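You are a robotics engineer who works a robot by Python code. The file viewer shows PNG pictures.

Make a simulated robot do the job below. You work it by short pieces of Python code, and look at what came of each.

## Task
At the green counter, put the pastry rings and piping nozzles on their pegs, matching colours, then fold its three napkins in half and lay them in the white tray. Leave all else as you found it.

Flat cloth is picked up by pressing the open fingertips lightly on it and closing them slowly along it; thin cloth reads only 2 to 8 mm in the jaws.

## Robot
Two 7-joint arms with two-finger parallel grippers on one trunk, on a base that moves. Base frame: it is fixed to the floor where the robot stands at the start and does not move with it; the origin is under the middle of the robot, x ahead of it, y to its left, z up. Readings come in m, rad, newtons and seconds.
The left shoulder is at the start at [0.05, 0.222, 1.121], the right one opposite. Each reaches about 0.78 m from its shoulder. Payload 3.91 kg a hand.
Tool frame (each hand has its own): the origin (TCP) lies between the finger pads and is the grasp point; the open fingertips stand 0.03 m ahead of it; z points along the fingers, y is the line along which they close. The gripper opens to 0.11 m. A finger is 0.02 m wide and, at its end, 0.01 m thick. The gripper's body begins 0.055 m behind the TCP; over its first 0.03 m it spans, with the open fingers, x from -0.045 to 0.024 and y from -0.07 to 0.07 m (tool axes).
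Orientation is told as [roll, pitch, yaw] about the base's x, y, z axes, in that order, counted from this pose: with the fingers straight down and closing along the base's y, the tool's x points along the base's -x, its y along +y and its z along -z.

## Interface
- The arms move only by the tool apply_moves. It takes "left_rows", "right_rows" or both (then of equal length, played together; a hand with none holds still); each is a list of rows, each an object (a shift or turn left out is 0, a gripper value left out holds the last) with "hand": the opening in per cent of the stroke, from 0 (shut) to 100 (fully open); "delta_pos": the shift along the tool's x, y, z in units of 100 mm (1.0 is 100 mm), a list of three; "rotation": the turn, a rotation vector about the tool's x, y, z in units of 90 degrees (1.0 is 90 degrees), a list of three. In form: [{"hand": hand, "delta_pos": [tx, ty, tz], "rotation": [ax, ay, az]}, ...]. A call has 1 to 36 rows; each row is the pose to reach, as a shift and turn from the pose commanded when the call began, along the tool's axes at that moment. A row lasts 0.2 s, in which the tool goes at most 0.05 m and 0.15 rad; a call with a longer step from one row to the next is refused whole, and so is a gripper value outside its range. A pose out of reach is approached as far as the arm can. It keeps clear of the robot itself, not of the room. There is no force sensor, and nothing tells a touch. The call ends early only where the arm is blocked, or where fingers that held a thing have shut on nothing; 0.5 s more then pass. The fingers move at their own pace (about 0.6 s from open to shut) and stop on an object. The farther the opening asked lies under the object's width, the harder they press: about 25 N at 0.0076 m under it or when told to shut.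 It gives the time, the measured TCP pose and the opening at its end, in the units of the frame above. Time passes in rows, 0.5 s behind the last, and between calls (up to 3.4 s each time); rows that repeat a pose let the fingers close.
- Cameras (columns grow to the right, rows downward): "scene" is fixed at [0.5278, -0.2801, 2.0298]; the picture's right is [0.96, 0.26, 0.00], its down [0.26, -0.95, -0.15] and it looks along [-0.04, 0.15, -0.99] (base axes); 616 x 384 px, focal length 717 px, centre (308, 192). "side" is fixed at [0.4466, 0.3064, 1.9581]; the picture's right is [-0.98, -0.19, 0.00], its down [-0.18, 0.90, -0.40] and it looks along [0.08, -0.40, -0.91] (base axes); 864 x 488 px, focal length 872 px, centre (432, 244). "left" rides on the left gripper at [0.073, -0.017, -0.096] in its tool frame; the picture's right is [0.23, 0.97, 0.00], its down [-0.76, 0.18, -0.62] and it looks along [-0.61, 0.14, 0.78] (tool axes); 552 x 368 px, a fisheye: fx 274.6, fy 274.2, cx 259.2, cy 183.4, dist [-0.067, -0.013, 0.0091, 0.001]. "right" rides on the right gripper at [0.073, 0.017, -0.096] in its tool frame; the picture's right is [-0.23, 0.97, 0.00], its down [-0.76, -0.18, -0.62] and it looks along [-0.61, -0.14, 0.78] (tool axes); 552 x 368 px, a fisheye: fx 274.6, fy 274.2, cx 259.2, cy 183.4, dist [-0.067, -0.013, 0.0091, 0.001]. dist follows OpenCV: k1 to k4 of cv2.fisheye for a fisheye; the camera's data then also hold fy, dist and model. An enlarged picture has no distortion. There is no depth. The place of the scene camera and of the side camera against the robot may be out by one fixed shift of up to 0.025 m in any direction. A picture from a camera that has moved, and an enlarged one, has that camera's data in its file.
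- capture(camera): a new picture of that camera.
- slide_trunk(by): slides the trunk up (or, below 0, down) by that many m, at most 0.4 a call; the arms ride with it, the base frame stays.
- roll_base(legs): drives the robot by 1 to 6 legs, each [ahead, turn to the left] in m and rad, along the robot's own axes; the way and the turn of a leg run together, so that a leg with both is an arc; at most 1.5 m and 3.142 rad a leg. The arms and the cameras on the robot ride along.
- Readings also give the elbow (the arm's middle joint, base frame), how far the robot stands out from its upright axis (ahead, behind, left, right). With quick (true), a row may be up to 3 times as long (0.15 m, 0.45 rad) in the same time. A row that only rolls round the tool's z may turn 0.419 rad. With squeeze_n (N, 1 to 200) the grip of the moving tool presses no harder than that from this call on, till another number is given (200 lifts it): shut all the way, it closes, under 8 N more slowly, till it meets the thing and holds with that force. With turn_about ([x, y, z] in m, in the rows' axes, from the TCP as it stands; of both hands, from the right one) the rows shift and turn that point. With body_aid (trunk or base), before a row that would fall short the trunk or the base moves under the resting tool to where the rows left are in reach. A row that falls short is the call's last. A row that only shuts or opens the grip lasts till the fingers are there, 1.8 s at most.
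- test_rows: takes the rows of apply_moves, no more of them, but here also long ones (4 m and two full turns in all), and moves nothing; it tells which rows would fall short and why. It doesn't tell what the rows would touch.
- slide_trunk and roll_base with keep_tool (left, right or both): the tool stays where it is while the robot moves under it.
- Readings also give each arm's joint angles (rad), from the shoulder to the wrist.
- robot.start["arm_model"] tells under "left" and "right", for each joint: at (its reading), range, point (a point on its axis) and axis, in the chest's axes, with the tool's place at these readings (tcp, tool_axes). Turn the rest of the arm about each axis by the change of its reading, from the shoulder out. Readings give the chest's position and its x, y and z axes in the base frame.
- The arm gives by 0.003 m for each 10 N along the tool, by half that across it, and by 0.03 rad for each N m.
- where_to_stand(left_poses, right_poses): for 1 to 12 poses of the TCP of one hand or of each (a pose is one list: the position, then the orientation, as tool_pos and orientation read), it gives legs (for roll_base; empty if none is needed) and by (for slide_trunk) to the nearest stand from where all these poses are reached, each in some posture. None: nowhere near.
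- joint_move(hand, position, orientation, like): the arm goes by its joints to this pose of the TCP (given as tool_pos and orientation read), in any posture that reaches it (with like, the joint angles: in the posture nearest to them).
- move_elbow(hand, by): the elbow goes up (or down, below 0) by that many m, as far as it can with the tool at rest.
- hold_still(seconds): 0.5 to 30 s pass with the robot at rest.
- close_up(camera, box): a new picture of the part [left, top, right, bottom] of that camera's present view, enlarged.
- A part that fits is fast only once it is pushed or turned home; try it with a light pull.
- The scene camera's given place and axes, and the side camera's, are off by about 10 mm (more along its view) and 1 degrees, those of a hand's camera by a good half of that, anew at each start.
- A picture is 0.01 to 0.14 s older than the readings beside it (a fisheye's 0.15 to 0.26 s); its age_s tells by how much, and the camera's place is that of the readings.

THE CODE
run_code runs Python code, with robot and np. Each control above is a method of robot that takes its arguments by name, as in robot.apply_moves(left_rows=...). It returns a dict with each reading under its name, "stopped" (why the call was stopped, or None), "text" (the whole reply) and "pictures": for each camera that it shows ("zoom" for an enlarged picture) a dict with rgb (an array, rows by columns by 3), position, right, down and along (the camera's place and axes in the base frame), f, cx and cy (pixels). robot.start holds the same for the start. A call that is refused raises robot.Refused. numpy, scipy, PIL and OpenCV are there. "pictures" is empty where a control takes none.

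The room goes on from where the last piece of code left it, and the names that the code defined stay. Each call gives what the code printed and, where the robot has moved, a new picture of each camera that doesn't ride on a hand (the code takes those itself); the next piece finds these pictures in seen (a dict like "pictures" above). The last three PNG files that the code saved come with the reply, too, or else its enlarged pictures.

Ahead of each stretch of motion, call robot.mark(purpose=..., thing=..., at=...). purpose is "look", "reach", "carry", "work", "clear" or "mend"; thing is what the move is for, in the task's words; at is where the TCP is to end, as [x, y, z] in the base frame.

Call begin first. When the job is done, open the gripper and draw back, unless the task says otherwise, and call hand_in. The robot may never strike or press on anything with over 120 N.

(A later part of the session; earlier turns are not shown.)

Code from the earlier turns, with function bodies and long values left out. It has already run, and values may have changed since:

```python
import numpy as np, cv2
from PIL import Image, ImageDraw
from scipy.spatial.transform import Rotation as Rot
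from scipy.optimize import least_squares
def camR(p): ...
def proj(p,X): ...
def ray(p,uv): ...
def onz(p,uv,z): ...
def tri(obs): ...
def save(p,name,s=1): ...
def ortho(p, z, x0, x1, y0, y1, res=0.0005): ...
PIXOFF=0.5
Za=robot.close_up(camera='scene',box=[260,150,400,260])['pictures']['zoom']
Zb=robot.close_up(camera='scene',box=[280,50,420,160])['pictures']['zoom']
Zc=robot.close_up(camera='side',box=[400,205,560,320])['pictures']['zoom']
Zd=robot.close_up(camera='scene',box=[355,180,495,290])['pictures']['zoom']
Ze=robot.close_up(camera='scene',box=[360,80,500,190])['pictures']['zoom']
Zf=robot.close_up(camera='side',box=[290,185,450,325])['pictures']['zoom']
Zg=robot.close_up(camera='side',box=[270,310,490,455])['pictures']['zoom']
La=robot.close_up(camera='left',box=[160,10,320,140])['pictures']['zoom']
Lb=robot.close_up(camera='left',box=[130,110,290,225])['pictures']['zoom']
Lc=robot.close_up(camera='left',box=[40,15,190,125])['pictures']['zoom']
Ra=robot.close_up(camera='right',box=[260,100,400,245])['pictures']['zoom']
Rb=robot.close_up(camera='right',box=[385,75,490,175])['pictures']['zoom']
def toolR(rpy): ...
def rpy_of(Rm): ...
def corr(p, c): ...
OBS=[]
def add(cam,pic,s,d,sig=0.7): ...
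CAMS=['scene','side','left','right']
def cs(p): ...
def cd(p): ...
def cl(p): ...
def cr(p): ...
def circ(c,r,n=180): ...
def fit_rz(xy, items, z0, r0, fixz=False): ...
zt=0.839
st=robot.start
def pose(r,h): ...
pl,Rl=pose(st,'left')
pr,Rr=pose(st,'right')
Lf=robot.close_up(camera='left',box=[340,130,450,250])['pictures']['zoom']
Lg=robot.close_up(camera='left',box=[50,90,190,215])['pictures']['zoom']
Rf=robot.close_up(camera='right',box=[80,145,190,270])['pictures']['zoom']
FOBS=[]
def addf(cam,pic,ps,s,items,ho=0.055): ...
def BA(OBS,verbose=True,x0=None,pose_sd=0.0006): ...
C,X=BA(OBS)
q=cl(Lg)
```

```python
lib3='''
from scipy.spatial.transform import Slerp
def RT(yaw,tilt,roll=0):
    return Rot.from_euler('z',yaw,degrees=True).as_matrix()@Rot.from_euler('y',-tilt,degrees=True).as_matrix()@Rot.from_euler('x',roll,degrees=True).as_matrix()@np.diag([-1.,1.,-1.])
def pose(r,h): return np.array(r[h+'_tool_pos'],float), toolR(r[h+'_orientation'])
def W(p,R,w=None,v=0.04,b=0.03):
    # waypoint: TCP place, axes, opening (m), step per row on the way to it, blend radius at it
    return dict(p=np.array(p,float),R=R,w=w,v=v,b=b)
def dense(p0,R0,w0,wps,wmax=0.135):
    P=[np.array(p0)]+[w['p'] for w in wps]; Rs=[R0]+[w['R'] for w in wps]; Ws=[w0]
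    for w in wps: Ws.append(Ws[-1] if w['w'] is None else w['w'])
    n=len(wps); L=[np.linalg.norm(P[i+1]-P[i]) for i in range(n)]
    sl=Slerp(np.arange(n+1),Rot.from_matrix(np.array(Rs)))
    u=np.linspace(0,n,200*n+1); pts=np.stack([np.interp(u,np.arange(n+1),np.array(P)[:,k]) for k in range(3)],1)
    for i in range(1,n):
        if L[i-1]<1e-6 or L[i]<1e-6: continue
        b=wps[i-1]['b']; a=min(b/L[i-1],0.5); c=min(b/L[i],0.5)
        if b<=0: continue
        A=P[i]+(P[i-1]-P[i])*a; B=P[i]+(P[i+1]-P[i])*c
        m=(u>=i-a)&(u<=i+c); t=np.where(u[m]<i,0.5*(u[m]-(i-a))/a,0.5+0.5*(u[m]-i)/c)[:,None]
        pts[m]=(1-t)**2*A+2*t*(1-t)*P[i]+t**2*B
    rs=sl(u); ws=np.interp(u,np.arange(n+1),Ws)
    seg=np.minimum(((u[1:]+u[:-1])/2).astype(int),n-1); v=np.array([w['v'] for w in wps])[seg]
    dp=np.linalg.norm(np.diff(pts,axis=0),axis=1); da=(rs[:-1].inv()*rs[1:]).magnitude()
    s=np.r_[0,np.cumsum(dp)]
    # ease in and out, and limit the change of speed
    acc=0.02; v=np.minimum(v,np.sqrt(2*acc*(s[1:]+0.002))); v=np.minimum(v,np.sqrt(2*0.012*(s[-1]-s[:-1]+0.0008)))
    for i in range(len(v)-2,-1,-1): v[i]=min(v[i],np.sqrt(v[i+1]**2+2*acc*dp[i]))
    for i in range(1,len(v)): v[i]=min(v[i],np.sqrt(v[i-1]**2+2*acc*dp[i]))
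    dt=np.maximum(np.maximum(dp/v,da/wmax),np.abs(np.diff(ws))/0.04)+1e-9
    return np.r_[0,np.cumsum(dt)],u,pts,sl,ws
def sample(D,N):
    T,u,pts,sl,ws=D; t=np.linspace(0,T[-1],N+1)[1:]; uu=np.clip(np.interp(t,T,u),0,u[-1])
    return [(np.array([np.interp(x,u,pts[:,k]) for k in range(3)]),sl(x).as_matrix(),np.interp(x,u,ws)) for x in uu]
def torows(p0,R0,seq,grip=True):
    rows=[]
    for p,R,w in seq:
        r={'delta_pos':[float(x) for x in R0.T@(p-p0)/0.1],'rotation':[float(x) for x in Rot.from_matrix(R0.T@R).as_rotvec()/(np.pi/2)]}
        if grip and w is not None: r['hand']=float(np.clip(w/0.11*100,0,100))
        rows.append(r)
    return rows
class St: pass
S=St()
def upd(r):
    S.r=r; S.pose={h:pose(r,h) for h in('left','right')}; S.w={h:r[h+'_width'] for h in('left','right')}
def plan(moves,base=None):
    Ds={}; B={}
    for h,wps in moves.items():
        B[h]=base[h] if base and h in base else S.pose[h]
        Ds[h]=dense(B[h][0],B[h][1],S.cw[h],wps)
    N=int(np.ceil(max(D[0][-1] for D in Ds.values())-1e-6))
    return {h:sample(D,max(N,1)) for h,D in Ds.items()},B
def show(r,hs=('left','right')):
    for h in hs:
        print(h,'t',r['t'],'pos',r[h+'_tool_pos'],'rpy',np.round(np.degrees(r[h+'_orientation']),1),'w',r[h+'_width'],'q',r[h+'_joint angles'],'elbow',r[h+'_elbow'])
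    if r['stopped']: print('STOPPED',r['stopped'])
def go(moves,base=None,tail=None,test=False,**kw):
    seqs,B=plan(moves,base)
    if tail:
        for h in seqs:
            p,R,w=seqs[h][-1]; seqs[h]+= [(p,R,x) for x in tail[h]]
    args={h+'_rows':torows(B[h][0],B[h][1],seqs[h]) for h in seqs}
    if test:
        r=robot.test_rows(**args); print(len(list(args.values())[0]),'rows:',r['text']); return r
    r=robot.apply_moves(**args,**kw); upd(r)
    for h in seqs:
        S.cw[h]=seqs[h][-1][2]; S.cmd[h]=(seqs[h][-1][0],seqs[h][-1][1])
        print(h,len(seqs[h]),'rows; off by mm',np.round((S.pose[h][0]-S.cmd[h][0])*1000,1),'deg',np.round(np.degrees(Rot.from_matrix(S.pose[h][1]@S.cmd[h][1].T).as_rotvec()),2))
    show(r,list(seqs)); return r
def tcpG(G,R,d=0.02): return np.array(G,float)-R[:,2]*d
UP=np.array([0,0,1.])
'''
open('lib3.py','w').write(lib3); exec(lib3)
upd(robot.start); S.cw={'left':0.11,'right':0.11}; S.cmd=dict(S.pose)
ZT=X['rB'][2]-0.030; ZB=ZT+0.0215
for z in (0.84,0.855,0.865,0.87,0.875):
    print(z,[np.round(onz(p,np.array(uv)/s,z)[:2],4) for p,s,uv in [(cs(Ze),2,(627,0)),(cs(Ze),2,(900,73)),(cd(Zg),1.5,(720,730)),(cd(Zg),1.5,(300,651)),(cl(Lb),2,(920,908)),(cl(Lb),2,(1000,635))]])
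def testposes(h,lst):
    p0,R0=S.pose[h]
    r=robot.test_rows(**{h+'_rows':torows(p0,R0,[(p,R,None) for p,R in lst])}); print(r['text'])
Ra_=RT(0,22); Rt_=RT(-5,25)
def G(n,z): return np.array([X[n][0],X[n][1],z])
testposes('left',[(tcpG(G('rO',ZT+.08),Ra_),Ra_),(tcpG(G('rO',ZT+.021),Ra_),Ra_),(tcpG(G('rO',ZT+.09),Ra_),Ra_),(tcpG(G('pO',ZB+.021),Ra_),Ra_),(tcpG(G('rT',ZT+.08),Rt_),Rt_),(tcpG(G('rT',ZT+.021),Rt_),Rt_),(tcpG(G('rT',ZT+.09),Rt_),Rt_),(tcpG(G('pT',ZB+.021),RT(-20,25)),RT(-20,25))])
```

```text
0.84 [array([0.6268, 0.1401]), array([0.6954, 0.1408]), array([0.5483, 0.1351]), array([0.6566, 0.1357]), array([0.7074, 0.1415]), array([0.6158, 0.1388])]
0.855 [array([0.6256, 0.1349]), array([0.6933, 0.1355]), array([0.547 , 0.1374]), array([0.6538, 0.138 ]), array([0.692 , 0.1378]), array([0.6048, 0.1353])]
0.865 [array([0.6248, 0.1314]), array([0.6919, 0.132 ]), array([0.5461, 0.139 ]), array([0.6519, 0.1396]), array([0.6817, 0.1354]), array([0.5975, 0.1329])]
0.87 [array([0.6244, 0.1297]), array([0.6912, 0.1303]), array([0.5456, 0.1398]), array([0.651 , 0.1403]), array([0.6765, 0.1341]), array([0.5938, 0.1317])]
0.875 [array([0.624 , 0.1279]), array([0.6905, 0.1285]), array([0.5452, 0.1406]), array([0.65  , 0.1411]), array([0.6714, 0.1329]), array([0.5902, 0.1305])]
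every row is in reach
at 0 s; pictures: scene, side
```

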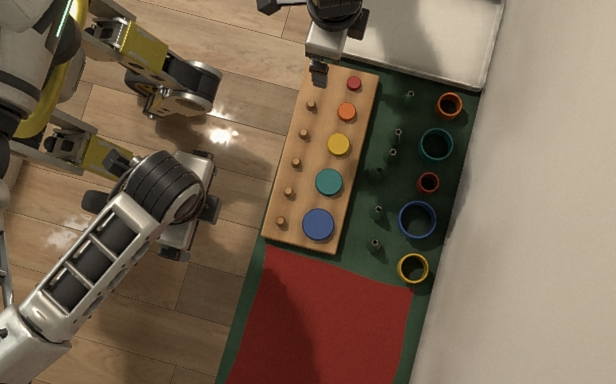

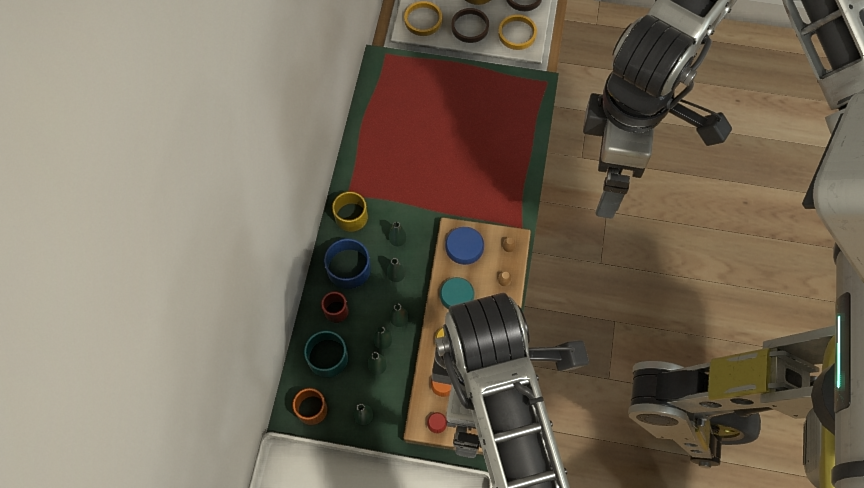

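```python
DIA=dict(R=0.0324,O=0.0394,Y=0.0464,T=0.0535,B=0.0605)
Rg=RT(0,22)
tgt=tcpG(G('rO',ZT+.021),Rg)
robot.mark(purpose='reach',thing='orange pastry ring',at=list(tgt))
r=go({'left':[W(tgt+UP*0.06,Rg,DIA['O']+0.007)]})
L1=robot.capture(camera='left')['pictures']['left']
def zoom_at(cam,P,half=45,full=None):
    full=full or robot.capture(camera=cam)['pictures'][cam]
    uv=proj(corr(full,C[cam]),P); uv=np.atleast_2d(uv); h,w=full['rgb'].shape[:2]
    box=[max(0,uv[:,0].min()-half),max(0,uv[:,1].min()-half),min(w,uv[:,0].max()+half),min(h,uv[:,1].max()+half)]
    return robot.close_up(camera=cam,box=[int(b) for b in box])['pictures']['zoom']
def overlay(pic,cam,name,s=2,extra=(),names=None):
    q=corr(pic,C[cam]); im=Image.fromarray(pic['rgb']).resize((pic['rgb'].shape[1]*s,pic['rgb'].shape[0]*s),Image.LANCZOS); d=ImageDraw.Draw(im)
    items=[(X[n],rad(n)) for n in (X if names is None else names) if rad(n)]+list(extra)
    for c,rr in items:
        if (c-q['position'])@q['along']<0.02: continue
        for u,v in proj(q,circ(c,rr,24))*s: d.ellipse([u-1,v-1,u+1,v+1],fill=(255,0,255))
    im.save(name)
def rad(n):
    if len(n)!=2: return None
    return {'N':0.0045,'P':0.005}.get(n[0]) or (DIA[n[1]]/2 if n[0]=='r' else (DIA[n[1]]-0.012)/2)
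L1a=zoom_at('left',[X['rO'],X['rT'],X['N6'],X['N5']],40,L1)
save(L1,'a.png',2); overlay(L1a,'left','b.png')
```

```text
left 8 rows; off by mm [-0.5  0.6  0. ] deg [-0.11  0.11  0.19]
left t 2.0 pos [0.6564, 0.0988, 0.9391] rpy [ -0.1 -21.9   0.2] w 0.0465 q [1.609, 0.19, -1.689, 0.853, 1.426, -1.215, 0.712] elbow [0.346, 0.259, 1.13]
at 2 s; pictures: scene, side, a.png, b.png
```

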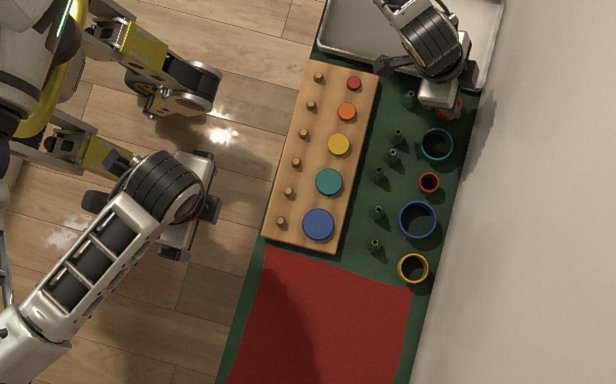

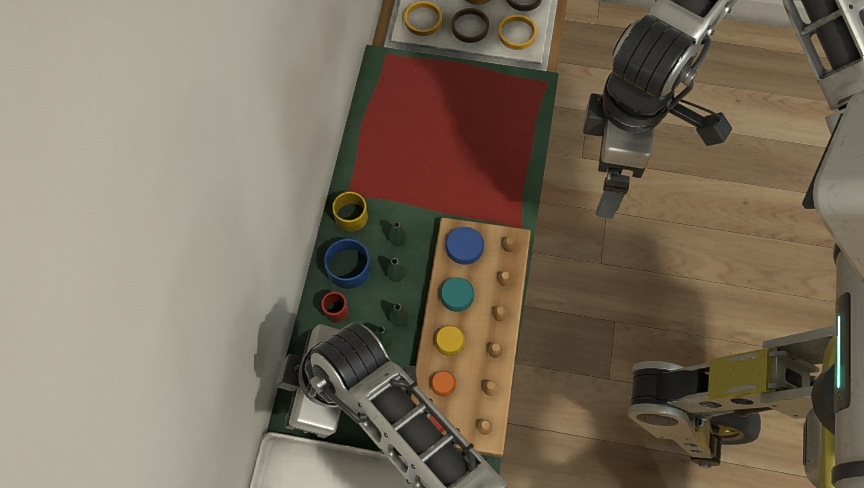

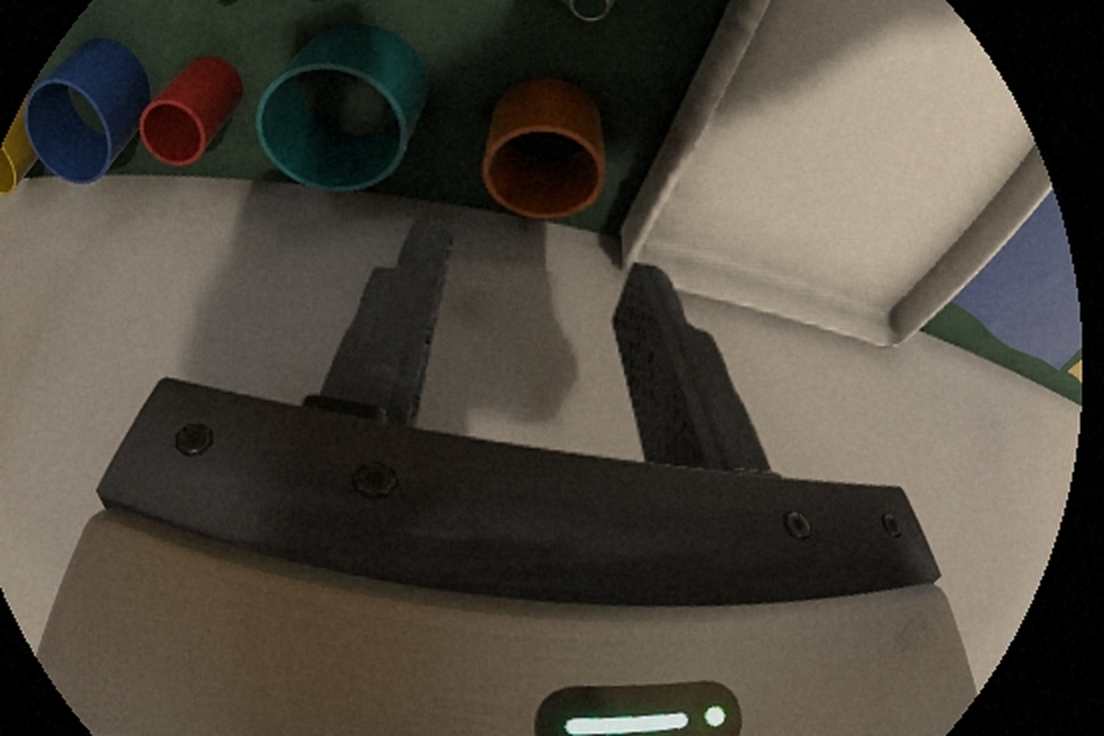

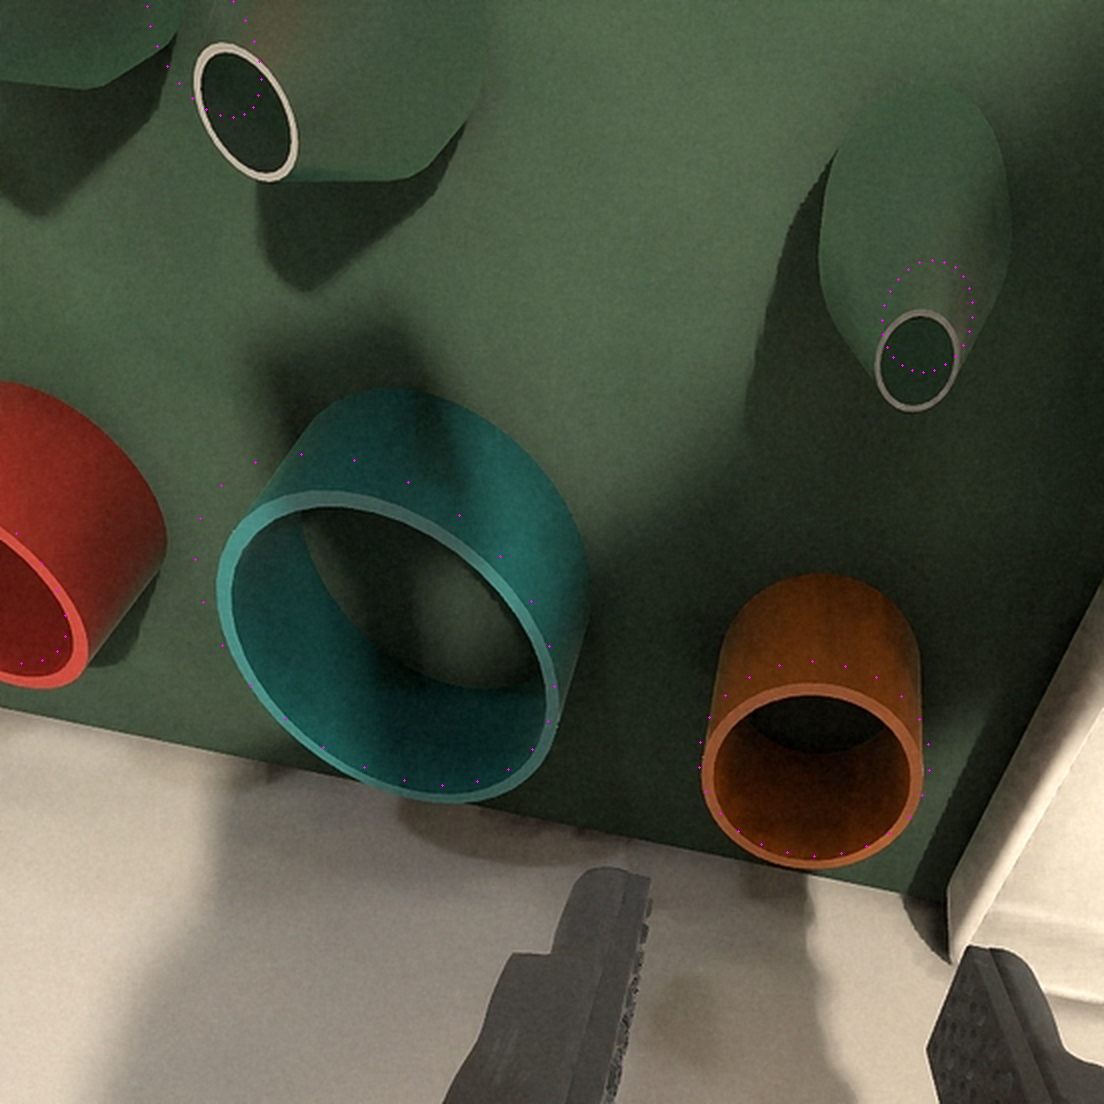

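```python
lib4='''
from scipy.ndimage import map_coordinates, gaussian_filter
from scipy.optimize import minimize
def edge_score(q,img,c,radii,n=72,dr=None,per=False):
    a=np.linspace(0,2*np.pi,n,endpoint=False); u=np.stack([np.cos(a),np.sin(a),0*a],1); tot=[]
    for r in radii:
        uv=proj(q,c+u*r); uv2=proj(q,c+u*(r+1e-4)); t=np.roll(uv,-1,0)-np.roll(uv,1,0)
        nn=np.stack([t[:,1],-t[:,0]],1); nn/=np.linalg.norm(nn,axis=1)[:,None]
        A=uv+nn*0.8-PIXOFF; B=uv-nn*0.8-PIXOFF
        g=np.stack([map_coordinates(img[...,k],[A[:,1],A[:,0]],order=1,mode='nearest')-map_coordinates(img[...,k],[B[:,1],B[:,0]],order=1,mode='nearest') for k in range(3)],1)
        ok=(uv[:,0]>1)&(uv[:,1]>1)&(uv[:,0]<img.shape[1]-1)&(uv[:,1]<img.shape[0]-1)
        tot.append(np.sqrt(np.linalg.norm(g,axis=1))*ok)
    return np.array(tot) if per else np.mean(tot)
def fitcirc(q,c0,radii,search=0.006,step=0.0006,free=True):
    img=np.sqrt(q['rgb'].astype(float)); c0=np.array(c0,float)
    i2=gaussian_filter(img,(1.5,1.5,0)); i1=gaussian_filter(img,(0.7,0.7,0)); best=(-1,None)
    g=np.arange(-search,search+1e-9,step)
    for dx in g:
        for dy in g:
            s=edge_score(q,i2,c0+[dx,dy,0],radii,36)
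            if s>best[0]: best=(s,(dx,dy))
    x=np.array([best[1][0]*1000,best[1][1]*1000,0.])
    for im in (i2,i1):
        f=lambda x:-edge_score(q,im,c0+[x[0]/1000,x[1]/1000,0],[r*(1+(x[2]/1000/radii[0] if free else 0)) for r in radii],120)
        s=minimize(f,x,method='Nelder-Mead',options=dict(initial_simplex=np.vstack([x,x+0.4*np.eye(3)]),xatol=0.01,fatol=1e-5)); x=s.x
    return c0+[x[0]/1000,x[1]/1000,0],radii[0]+(x[2]/1000 if free else 0),-s.fun
def radii_of(n):
    if n[0]=='N': return [0.00455,0.0037]
    if n[0]=='P': return [0.005]
    if n[0]=='r': return [DIA[n[1]]/2,DIA[n[1]]/2-0.00225]
    return [(DIA[n[1]]-0.012)/2]
def observe(cam,pic,names,search=0.006,sig=0.7,addit=True,out=None):
    q=corr(pic,C[cam]); ex=[]
    for n in names:
        c,r,s=fitcirc(q,X[n],radii_of(n),search); ex.append((c,r))
        print(n,'shift mm',np.round((c-X[n])[:2]*1000,1),'dia %.1f (%.1f)'%(r*2000,radii_of(n)[0]*2000),'score %.2f'%s)
        if addit: OBS.append([cam,pic,n,proj(q,c),sig])
    if out: overlay(pic,cam,out,extra=ex,names=[])
'''
open('lib4.py','w').write(lib4); exec(lib4)
observe('left',L1a,['rO','rT','N6','N5'],0.008,out='b.png')
L1b=zoom_at('left',[X['rR'],X['rB']],25,L1)
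observe('left',L1b,['rR','rB'],0.008,out='a.png')
```

```text
rO shift mm [3.4 0.5] dia 39.0 (39.4) score 2.09
rT shift mm [4.  1.3] dia 53.0 (53.5) score 1.79
N6 shift mm [3.7 0.2] dia 9.1 (9.1) score 1.82
N5 shift mm [3.9 2.4] dia 9.0 (9.1) score 2.22
rR shift mm [4.3 2. ] dia 32.2 (32.4) score 2.06
rB shift mm [4.8 1.9] dia 60.3 (60.5) score 1.66
at 2 s; pictures: b.png, a.png
```

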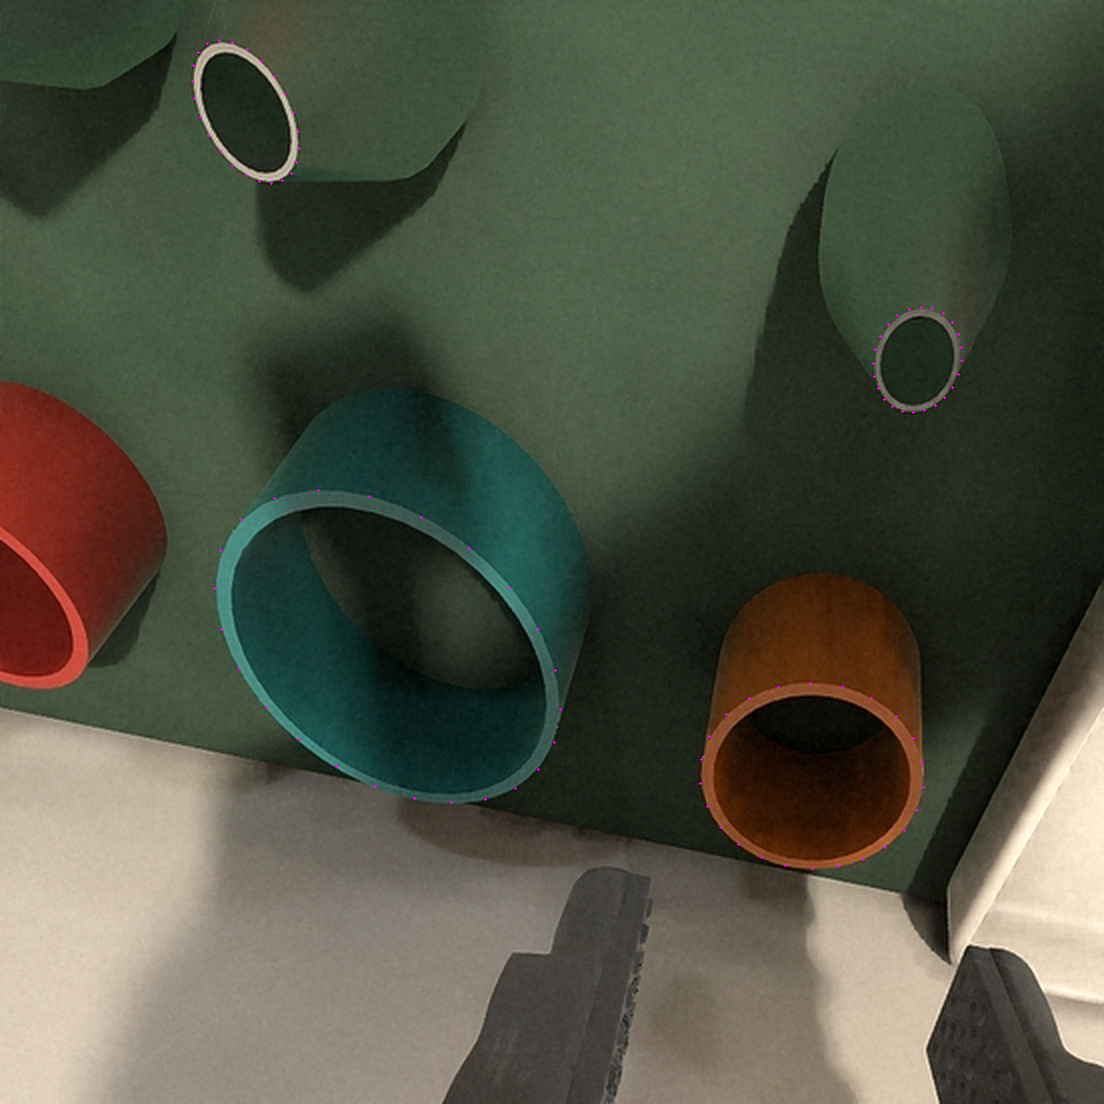

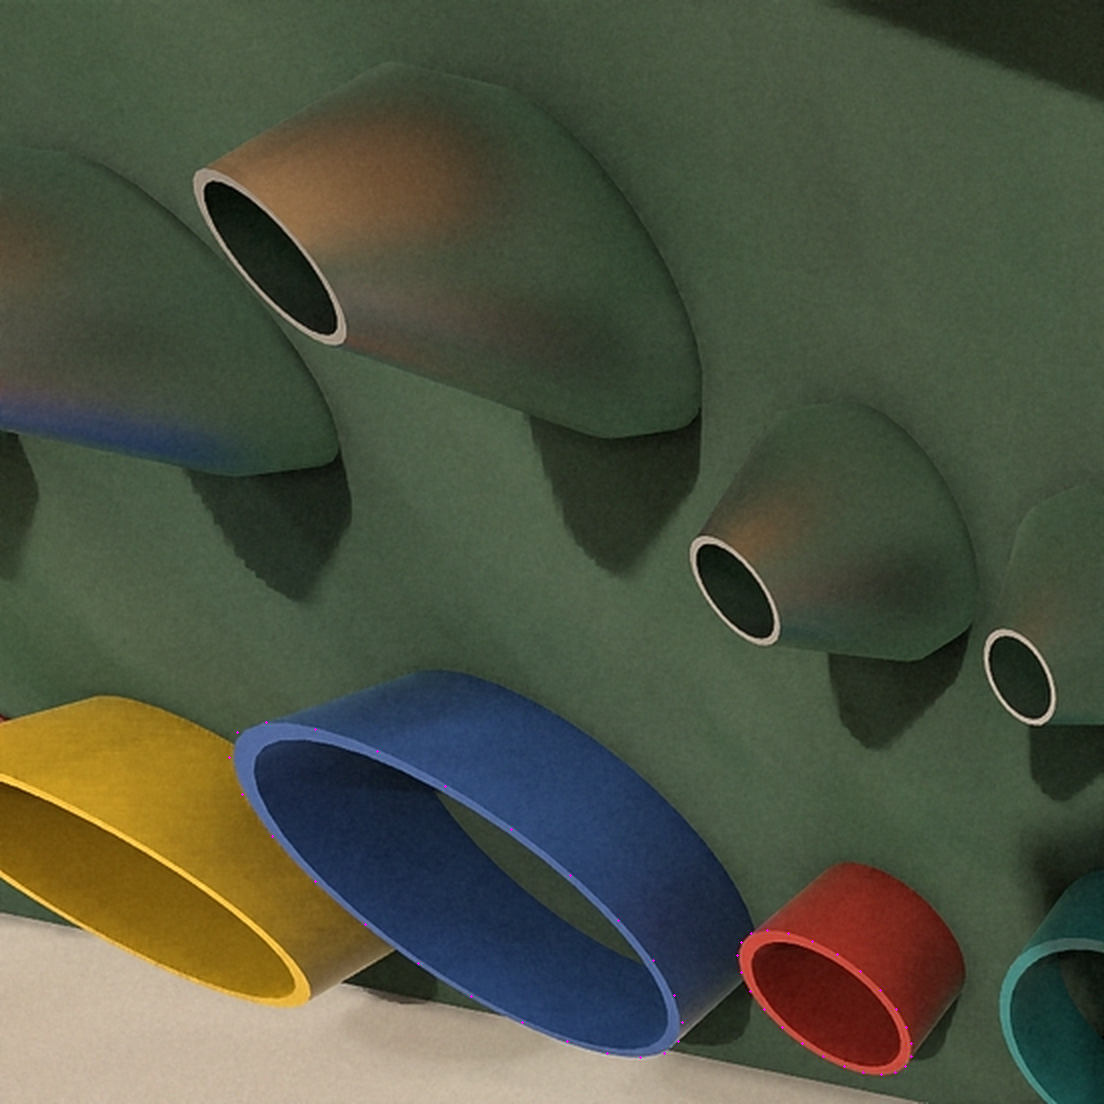

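```python
observe('left',L1b,['N3','N4','N5'],0.008)
# refine the hand-picked points
for o in OBS[:74]:
    cam,pic,n,uv,sg=o
    if pic is L1a or pic is L1b: continue
    q=corr(pic,C[cam]); c0=onz(q,uv,X[n][2]); c,rr,s=fitcirc(q,c0,radii_of(n),0.0)
    uv2=proj(q,c); d=uv2-uv
    if np.linalg.norm(d)<2.0 and abs(rr-radii_of(n)[0])<0.0006: o[3]=uv2; o[4]=0.4
    else: print('kept',cam,n,np.round(d,1),round(rr*2000,1))
Zh=zoom_at('side',[X['P6'],X['pR'],X['P4'],X['pY']],25); observe('side',Zh,['P4','P5','P6','pR','pO','pY'],0.002,0.4)
Zi=zoom_at('side',[X['P1'],X['pB'],X['P4'],X['pY']],25); observe('side',Zi,['P1','P2','P3','P4','pB','pT','pY'],0.002,0.4)
Zj=zoom_at('scene',[X['P6'],X['pR'],X['P4'],X['pY']],20); observe('scene',Zj,['P4','P5','P6','pR','pO','pY'],0.002,0.4)
C,X=BA(OBS)
```

```text
N3 shift mm [4.4 4.5] dia 9.2 (9.1) score 2.08
N4 shift mm [4.  3.4] dia 9.1 (9.1) score 2.40
N5 shift mm [3.9 2.4] dia 9.1 (9.1) score 2.56
kept scene pB [-1.8 -0.2] 50.0
kept scene pT [-0.9 -0.3] 42.7
kept scene N1 [ 0. -0.] 7.6
kept scene N2 [0.3 0.3] 7.5
kept scene N3 [0.  0.7] 7.6
kept scene N6 [0.2 0.2] 7.7
kept scene N4 [0.2 0.4] 7.6
kept scene N2 [0.2 0.6] 7.5
kept scene N1 [0.4 0.2] 7.5
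kept scene N4 [0.5 0.3] 7.6
kept scene N3 [-0. -0.] 7.6
kept left pR [2.1 1.3] 20.8
kept left pY [0.2 3.4] 34.1
kept left pR [1.8 1.5] 20.7
kept left pB [1.3 2.8] 48.2
kept left pT [0.1 2.3] 41.2
kept left N1 [-0.3  0.7] 7.7
kept right pB [-0.   3.4] 48.3
kept right N1 [0.6 0.4] 7.2
kept right N2 [0.1 0.3] 7.2
kept right N3 [0.1 0.9] 6.2
P4 shift mm [-0.5  0.2] dia 10.0 (10.0) score 1.33
P5 shift mm [-0.4  0.2] dia 10.0 (10.0) score 1.34
P6 shift mm [-0.4  0.3] dia 10.0 (10.0) score 1.42
pR shift mm [0.5 1.5] dia 19.7 (20.4) score 0.69
pO shift mm [-0.1  0.3] dia 27.1 (27.4) score 1.46
pY shift mm [0.3 0.2] dia 34.1 (34.4) score 1.50
P1 shift mm [-0.2  0.3] dia 10.0 (10.0) score 1.17
P2 shift mm [-0.3  0.2] dia 10.0 (10.0) score 1.43
P3 shift mm [-0.3  0.1] dia 9.9 (10.0) score 1.34
P4 shift mm [-0.5  0.2] dia 10.0 (10.0) score 1.42
pB shift mm [ 0.1 -0.2] dia 48.5 (48.5) score 1.27
pT shift mm [ 0.3 -0. ] dia 41.0 (41.5) score 1.26
pY shift mm [0.3 0.3] dia 34.1 (34.4) score 1.51
P4 shift mm [-0.1 -0.2] dia 10.0 (10.0) score 1.58
P5 shift mm [ 0.1 -0.4] dia 9.9 (10.0) score 1.48
P6 shift mm [ 0.2 -0.4] dia 10.0 (10.0) score 1.44
pR shift mm [-0.   0.5] dia 21.0 (20.4) score 1.47
pO shift mm [ 0.3 -0.2] dia 27.0 (27.4) score 1.57
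pY shift mm [ 0.6 -0.1] dia 34.1 (34.4) score 1.65
rms 0.9 max 5.45 fingers 1.08 fg [-0.45 -0.05 -0.78]
scene [9.2 2.4 0.7] [ 0.13 -0.41 -0.75]
side [-10.3   9.6  -6.3] [-0.23 -0.48  0.49]
left [-4.   6.4  2.6] [ 0.29 -0.19  0.42]
right [-1.3 -0.5  1.3] [0.12 0.28 0.48]
left [ 0.3  0.6  1.2 -3.1  1.1  0.2]
left [ 0.5  0.1 -1.7  2.  -0.5  1.9]
right [-1.1 -0.   0.3  0.  -0.6 -0.2]
N1 [ 0.6082 -0.1595  0.8814] [1.4 0.8 1.7]
N2 [ 0.5992 -0.1063  0.8815] [1.4 0.6 1.7]
N3 [ 0.5823 -0.0438  0.8811] [1.3 0.5 1.7]
N4 [ 0.597  -0.009   0.8814] [1.4 0.5 1.7]
N5 [0.597  0.0263 0.8813] [1.4 0.5 1.7]
N6 [0.6003 0.0948 0.8813] [1.4 0.6 1.7]
P1 [ 0.4521 -0.1673  0.8745] [1.1 0.8 1.8]
P2 [ 0.4504 -0.1167  0.8747] [1.1 0.6 1.8]
P3 [ 0.4487 -0.0663  0.8745] [1.1 0.6 1.8]
P4 [ 0.447  -0.0157  0.8746] [1.1 0.5 1.8]
P5 [0.4453 0.0348 0.8745] [1.1 0.5 1.8]
P6 [0.4436 0.0853 0.8744] [1.1 0.6 1.8]
pB [ 0.5121 -0.1554  0.8688] [1.2 0.8 1.8]
pO [0.5059 0.0404 0.8686] [1.2 0.5 1.8]
pR [0.5042 0.0917 0.8685] [1.2 0.6 1.8]
pT [ 0.5098 -0.0829  0.8687] [1.2 0.6 1.8]
pY [ 0.5077 -0.0178  0.8685] [1.2 0.5 1.8]
rB [ 0.6657 -0.1025  0.868 ] [1.6 0.7 1.7]
rO [0.6681 0.0995 0.8678] [1.6 0.6 1.7]
rR [ 0.6681 -0.0377  0.868 ] [1.6 0.6 1.7]
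rT [0.6642 0.0278 0.8679] [1.6 0.5 1.7]
rY [ 0.6802 -0.1806  0.8678] [1.7 0.9 1.7]
at 2 s; pictures: 029_zoom.png, 031_zoom.png, 033_zoom.png
```

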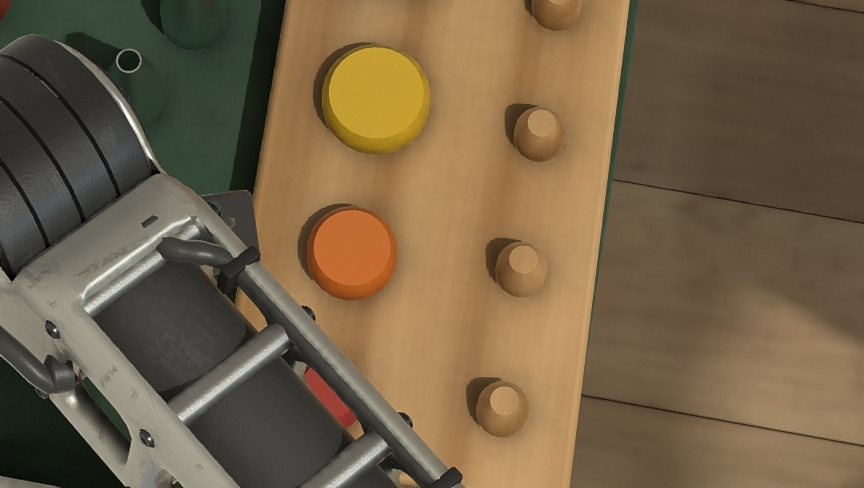

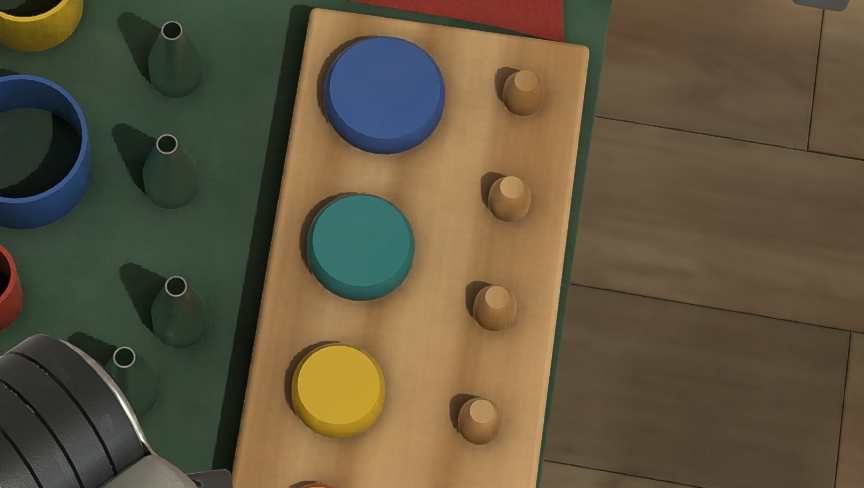

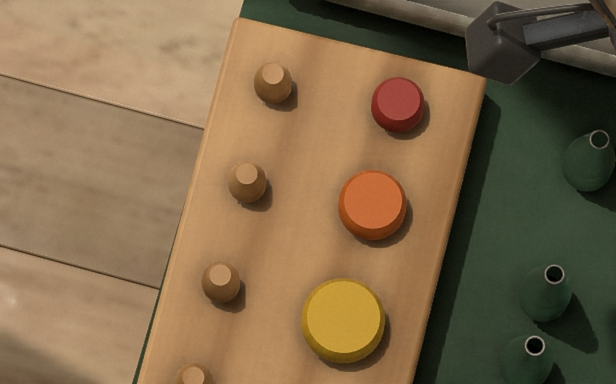

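```python
OBS=[o for o in OBS if not(o[1] is Zh and o[2]=='pR')]
print(S.r['text'])
for nm in ['Za','Zb','Zd','Ze','Zj','Zc','Zf','Zg','Zh','Zi','La','Lb','Lc','L1a','L1b','Ra','Rb']:
    pic=globals()[nm]; print(nm,pic['f'],pic['cx'],pic['cy'],[(o[2],tuple(np.round(proj(corr(pic,C[o[0]]),X[o[2]])-o[3],1).tolist())) for o in OBS if o[1] is pic])
```

```text
t: 2.0
left_tool_pos: [0.6564, 0.0988, 0.9391]
left_orientation: [-0.002, -0.382, 0.004]
left_width: 0.0465
left_joint angles: [1.609, 0.19, -1.689, 0.853, 1.426, -1.215, 0.712]
left_elbow: [0.346, 0.259, 1.13]
right_tool_pos: [0.3481, -0.2038, 1.0787]
right_orientation: [0.0, 0.0, 0.002]
right_width: 0.11
right_joint angles: [2.15, 0.951, -1.712, 2.072, -1.119, 1.702, -2.016]
right_elbow: [0.21, -0.453, 1.222]
left joints allow a turn about the tool's z of: [3.665, -2.269]
trunk travel left (down, up): [-0.363, 0.119]
robot x, y, heading: [-0.0009, -0.0013, -0.004]
stands out: [0.68, 0.29, 0.32, 0.52]
chest position: [0.0, 0.0001, 1.1211]
chest axes: [[1.0, 0.0, 0.0], [0.0, 1.0, -0.0001], [0.0, 0.0001, 1.0]]
Za 2501.4 231.2 146.6 [('P1', (0.2, -0.1)), ('P2', (0.1, -0.2)), ('P3', (0.1, -0.1)), ('pB', (-0.9, 2.1)), ('pT', (-0.1, 1.2)), ('N1', (-0.0, 0.0)), ('N2', (0.3, 0.1)), ('N3', (0.0, 0.9))]
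Zb 2501.4 161.4 495.7 [('P4', (0.1, -0.2)), ('P5', (0.0, -0.3)), ('pR', (-0.1, 0.6)), ('pO', (0.1, -0.2)), ('pY', (-0.1, 0.0)), ('N6', (0.2, 0.1)), ('N5', (-0.7, -0.0)), ('N4', (0.3, 0.2))]
Zd 2501.4 -100.4 41.9 [('N2', (0.2, 0.4)), ('N1', (0.4, 0.3)), ('rB', (0.1, -0.2)), ('rY', (-0.1, -0.1))]
Ze 2501.4 -117.9 391.0 [('N6', (-0.1, -0.1)), ('N5', (-0.8, 0.0)), ('N4', (0.5, 0.0)), ('N3', (-0.1, 0.3)), ('rO', (0.1, -0.1)), ('rT', (0.1, -0.2)), ('rR', (0.1, 0.0))]
Zj 2524.4 235.8 486.2 [('P4', (0.1, -0.1)), ('P5', (-0.0, -0.3)), ('P6', (-0.0, -0.3)), ('pR', (0.3, 0.8)), ('pO', (0.1, -0.2)), ('pY', (-0.1, 0.1))]
Zc 3701.0 228.3 165.5 [('N1', (0.1, -0.0)), ('N2', (0.0, 0.0)), ('N3', (-0.2, 0.0)), ('pB', (0.1, 0.2)), ('P1', (-0.1, -0.1)), ('P2', (-0.1, 0.0))]
Zf 3040.1 648.1 205.7 [('rY', (-0.1, -0.1)), ('rB', (-0.1, -0.3)), ('rR', (-0.0, -0.0)), ('N1', (-0.0, 0.1)), ('N2', (0.0, 0.1)), ('N3', (-0.1, 0.0)), ('pB', (0.2, 0.2))]
Zg 2935.3 607.0 -222.1 [('N4', (-0.1, 0.3)), ('N5', (-0.3, 0.3)), ('N6', (0.1, 0.1)), ('rT', (-0.0, -0.2)), ('rO', (0.0, -0.2)), ('pR', (-0.4, 0.9))]
Zh 3129.5 311.8 -247.6 [('P4', (-0.1, -0.1)), ('P5', (-0.0, -0.0)), ('P6', (-0.1, -0.0)), ('pO', (-0.1, 0.0)), ('pY', (0.1, 0.0))]
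Zi 2710.9 282.8 90.1 [('P1', (0.0, -0.1)), ('P2', (-0.1, -0.1)), ('P3', (-0.0, -0.1)), ('P4', (-0.0, -0.1)), ('pB', (0.1, 0.1)), ('pT', (0.3, 0.2)), ('pY', (0.1, 0.0))]
La 740.0 348.5 640.3 [('P4', (4.2, 7.1)), ('P5', (2.7, 6.8)), ('P6', (1.5, 6.4)), ('pO', (2.2, 4.8)), ('pR', (3.5, 4.9)), ('pY', (3.5, 8.0))]
Lb 845.8 453.7 333.4 [('N4', (3.1, 4.2)), ('N5', (2.6, 4.2)), ('N6', (1.6, 3.9)), ('pO', (2.7, 5.7)), ('pR', (3.6, 6.0))]
Lc 431.2 665.7 580.0 [('P1', (5.5, 5.0)), ('P2', (4.3, 4.7)), ('P3', (3.3, 4.4)), ('P4', (2.5, 4.0)), ('pB', (4.6, 5.7)), ('pT', (3.0, 5.2)), ('N1', (2.4, 2.9))]
L1a 465.8 382.6 564.1 [('rO', (2.0, -2.5)), ('rT', (-0.5, -4.1)), ('N6', (4.5, -7.0)), ('N5', (-2.5, -11.2))]
L1b 321.4 689.0 689.0 [('rR', (-2.2, -3.8)), ('rB', (-4.7, -5.4)), ('N3', (-13.7, -17.9)), ('N4', (-5.4, -10.1)), ('N5', (-1.8, -7.8))]
Ra 894.5 4.2 320.4 [('P1', (-3.7, 0.0)), ('P2', (-4.2, 0.0)), ('pB', (-4.3, 2.5)), ('N1', (-2.8, -1.0)), ('N2', (-3.4, -0.6)), ('N3', (-3.0, -0.8))]
Rb 611.5 -307.2 488.1 [('P4', (-3.4, 0.3)), ('P5', (-3.7, 0.2)), ('P6', (-3.7, 0.0)), ('pO', (-3.1, -0.0)), ('pR', (-2.1, 0.7)), ('N6', (-3.3, 0.8)), ('N3', (-1.5, 0.1))]
at 2 s; pictures: none, as the robot has not moved
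```

```python
ZT=0.8385; ZB=ZT+0.0205
def grip(h,w,n=None,rows=1):
    kw={} if n is None else dict(squeeze_n=n)
    r=robot.apply_moves(**{h+'_rows':[{'hand':float(w/0.11*100)}]*rows},**kw); upd(r); S.cw[h]=w; show(r,[h]); return r
tgt=tcpG([0.6675,0.099,ZT+.021],Rg)
robot.mark(purpose='reach',thing='orange pastry ring',at=list(tgt))
r=go({'left':[W(tgt,Rg,None,v=0.025)]})
r=grip('left',0.0,12)
L2=robot.capture(camera='left')['pictures']['left']
L2a=zoom_at('left',[X['rO']],55,L2); overlay(L2a,'left','a.png')
L2b=zoom_at('left',[X['rT'],X['rR']],45,L2); overlay(L2b,'left','b.png')
```

```text
left 4 rows; off by mm [ 0.5 -0.9  0.1] deg [-0.11  0.11 -0.33]
left t 3.3 pos [0.6605, 0.0981, 0.8781] rpy [ -0.1 -21.9  -0.3] w 0.0465 q [1.494, 0.154, -1.695, 0.771, 1.375, -1.117, 0.686] elbow [0.346, 0.248, 1.096]
left t 4.2 pos [0.6607, 0.0984, 0.878] rpy [ -0.1 -21.9  -0.3] w 0.0383 q [1.494, 0.154, -1.693, 0.771, 1.375, -1.115, 0.686] elbow [0.346, 0.248, 1.096]
at 4 s; pictures: scene, side, a.png, b.png
```

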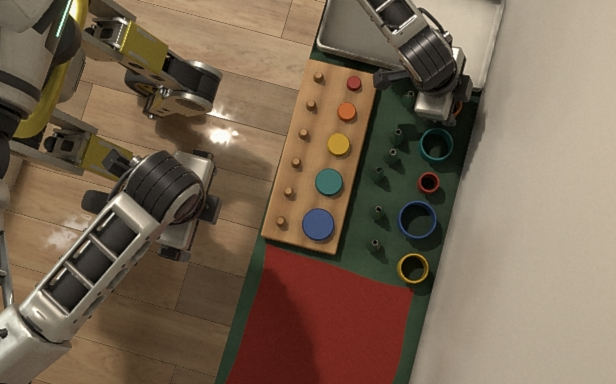

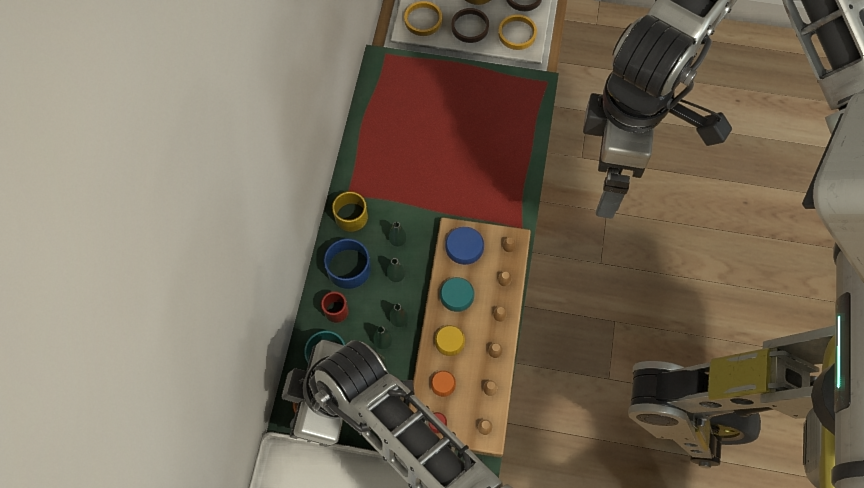

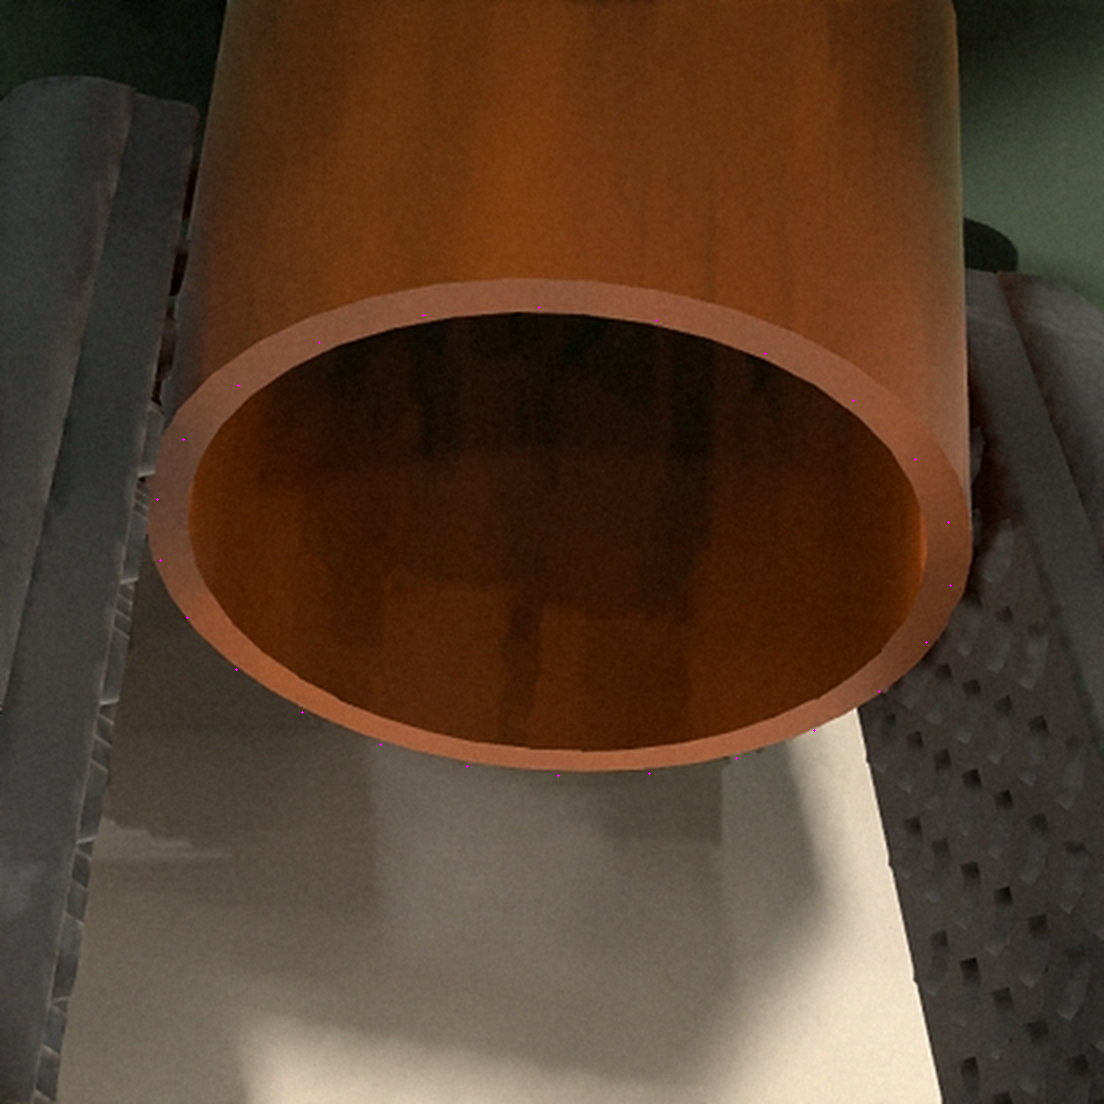

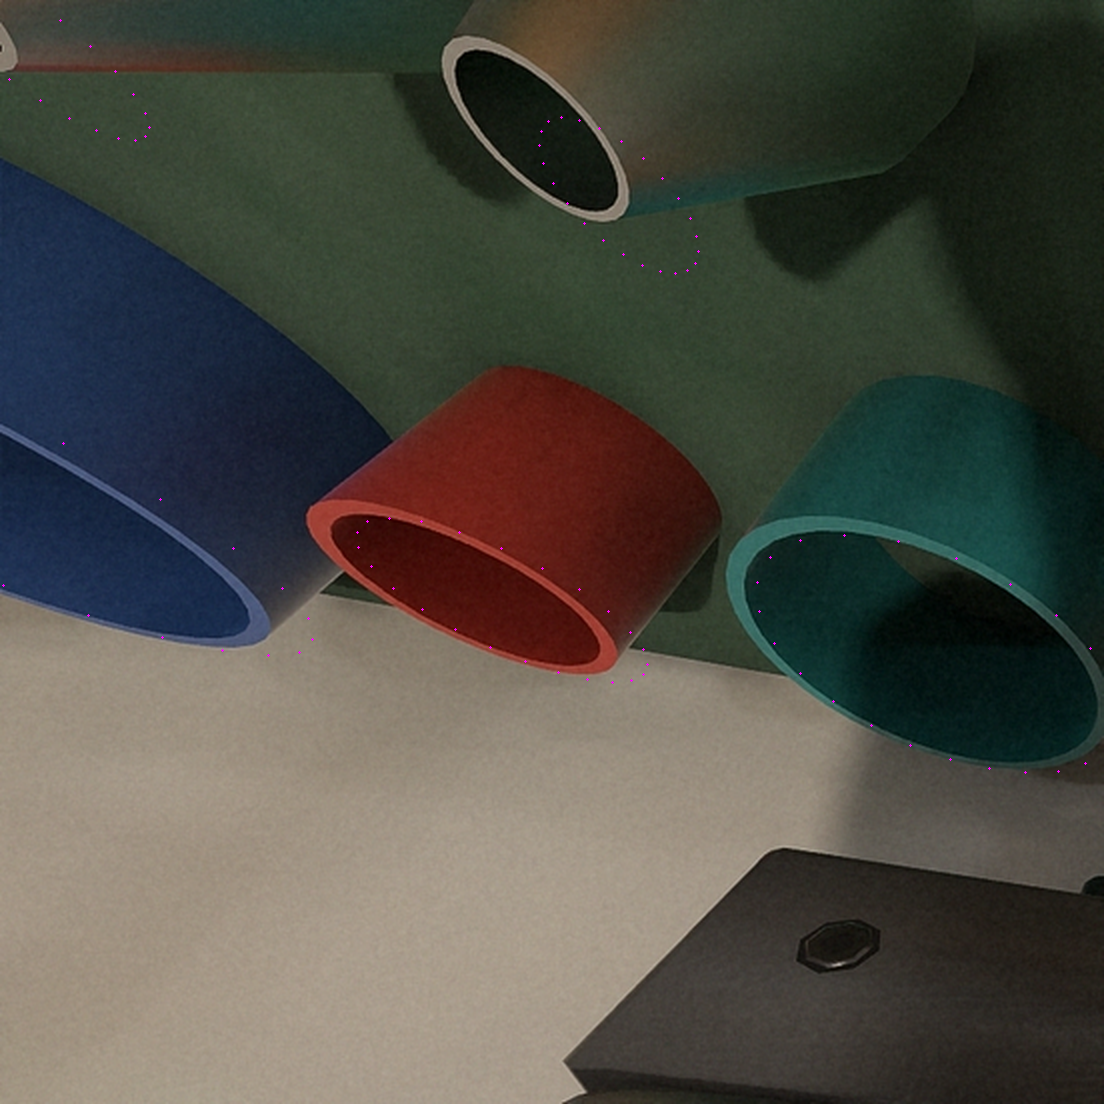

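```python
observe('left',L2b,['rT','rR','rB','N5'],0.008,out='b.png')
observe('left',L2a,['rO'],0.005,addit=False)
C,X=BA(OBS)
```

```text
rT shift mm [-1.7 -3.7] dia 52.9 (53.5) score 1.28
rR shift mm [-1.3 -4.3] dia 33.4 (32.4) score 2.02
rB shift mm [-1.2 -6.3] dia 62.5 (60.5) score 0.77
N5 shift mm [-2.9 -3.4] dia 8.3 (9.1) score 1.79
rO shift mm [-0.1  0.2] dia 38.6 (39.4) score 1.07
rms 0.77 max 3.95 fingers 1.02 fg [-0.45  0.01 -0.39]
scene [10.1  2.   7.5] [ 0.17 -0.55 -0.73]
side [-11.1  10.7   0.3] [-0.19 -0.33  0.44]
left [-4.   6.5  2.8] [ 0.42 -0.2   0.44]
right [-1.4 -0.5  1.4] [0.22 0.3  0.48]
left [-0.2  0.1  0.4 -2.3  0.6 -0. ]
left [-0.1 -0.4 -4.4  2.3 -0.6  1.4]
left [ 0.9  0.6  0.8 -0.1  0.1  0.7]
right [-0.5  0.   0.2  0.1 -0.2 -0.1]
N1 [ 0.6053 -0.1589  0.8832] [1.2 0.6 1.4]
N2 [ 0.5964 -0.106   0.8834] [1.1 0.5 1.4]
N3 [ 0.5796 -0.0439  0.8829] [1.1 0.4 1.4]
N4 [ 0.5942 -0.0094  0.8831] [1.1 0.4 1.4]
N5 [0.5942 0.0256 0.883 ] [1.1 0.4 1.4]
N6 [0.5975 0.0936 0.8831] [1.1 0.5 1.4]
P1 [ 0.4503 -0.1666  0.8767] [1.  0.6 1.6]
P2 [ 0.4486 -0.1164  0.8768] [1.  0.5 1.6]
P3 [ 0.447  -0.0663  0.8767] [1.  0.5 1.6]
P4 [ 0.4453 -0.0161  0.8767] [0.9 0.4 1.6]
P5 [0.4436 0.0341 0.8766] [0.9 0.4 1.6]
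P6 [0.442  0.0842 0.8766] [0.9 0.5 1.6]
pB [ 0.5099 -0.1548  0.871 ] [1.1 0.6 1.6]
pO [0.5037 0.0396 0.8708] [1.  0.4 1.5]
pR [0.502  0.0903 0.8709] [1.  0.5 1.6]
pT [ 0.5076 -0.0827  0.8709] [1.  0.5 1.6]
pY [ 0.5056 -0.0182  0.8706] [1.  0.4 1.6]
rB [ 0.6623 -0.1022  0.8699] [1.3 0.5 1.4]
rO [0.6647 0.0982 0.8696] [1.2 0.5 1.4]
rR [ 0.6648 -0.0379  0.8697] [1.2 0.5 1.4]
rT [0.6608 0.027  0.8697] [1.2 0.4 1.4]
rY [ 0.6767 -0.1798  0.8697] [1.3 0.6 1.4]
at 4 s; pictures: b.png
```

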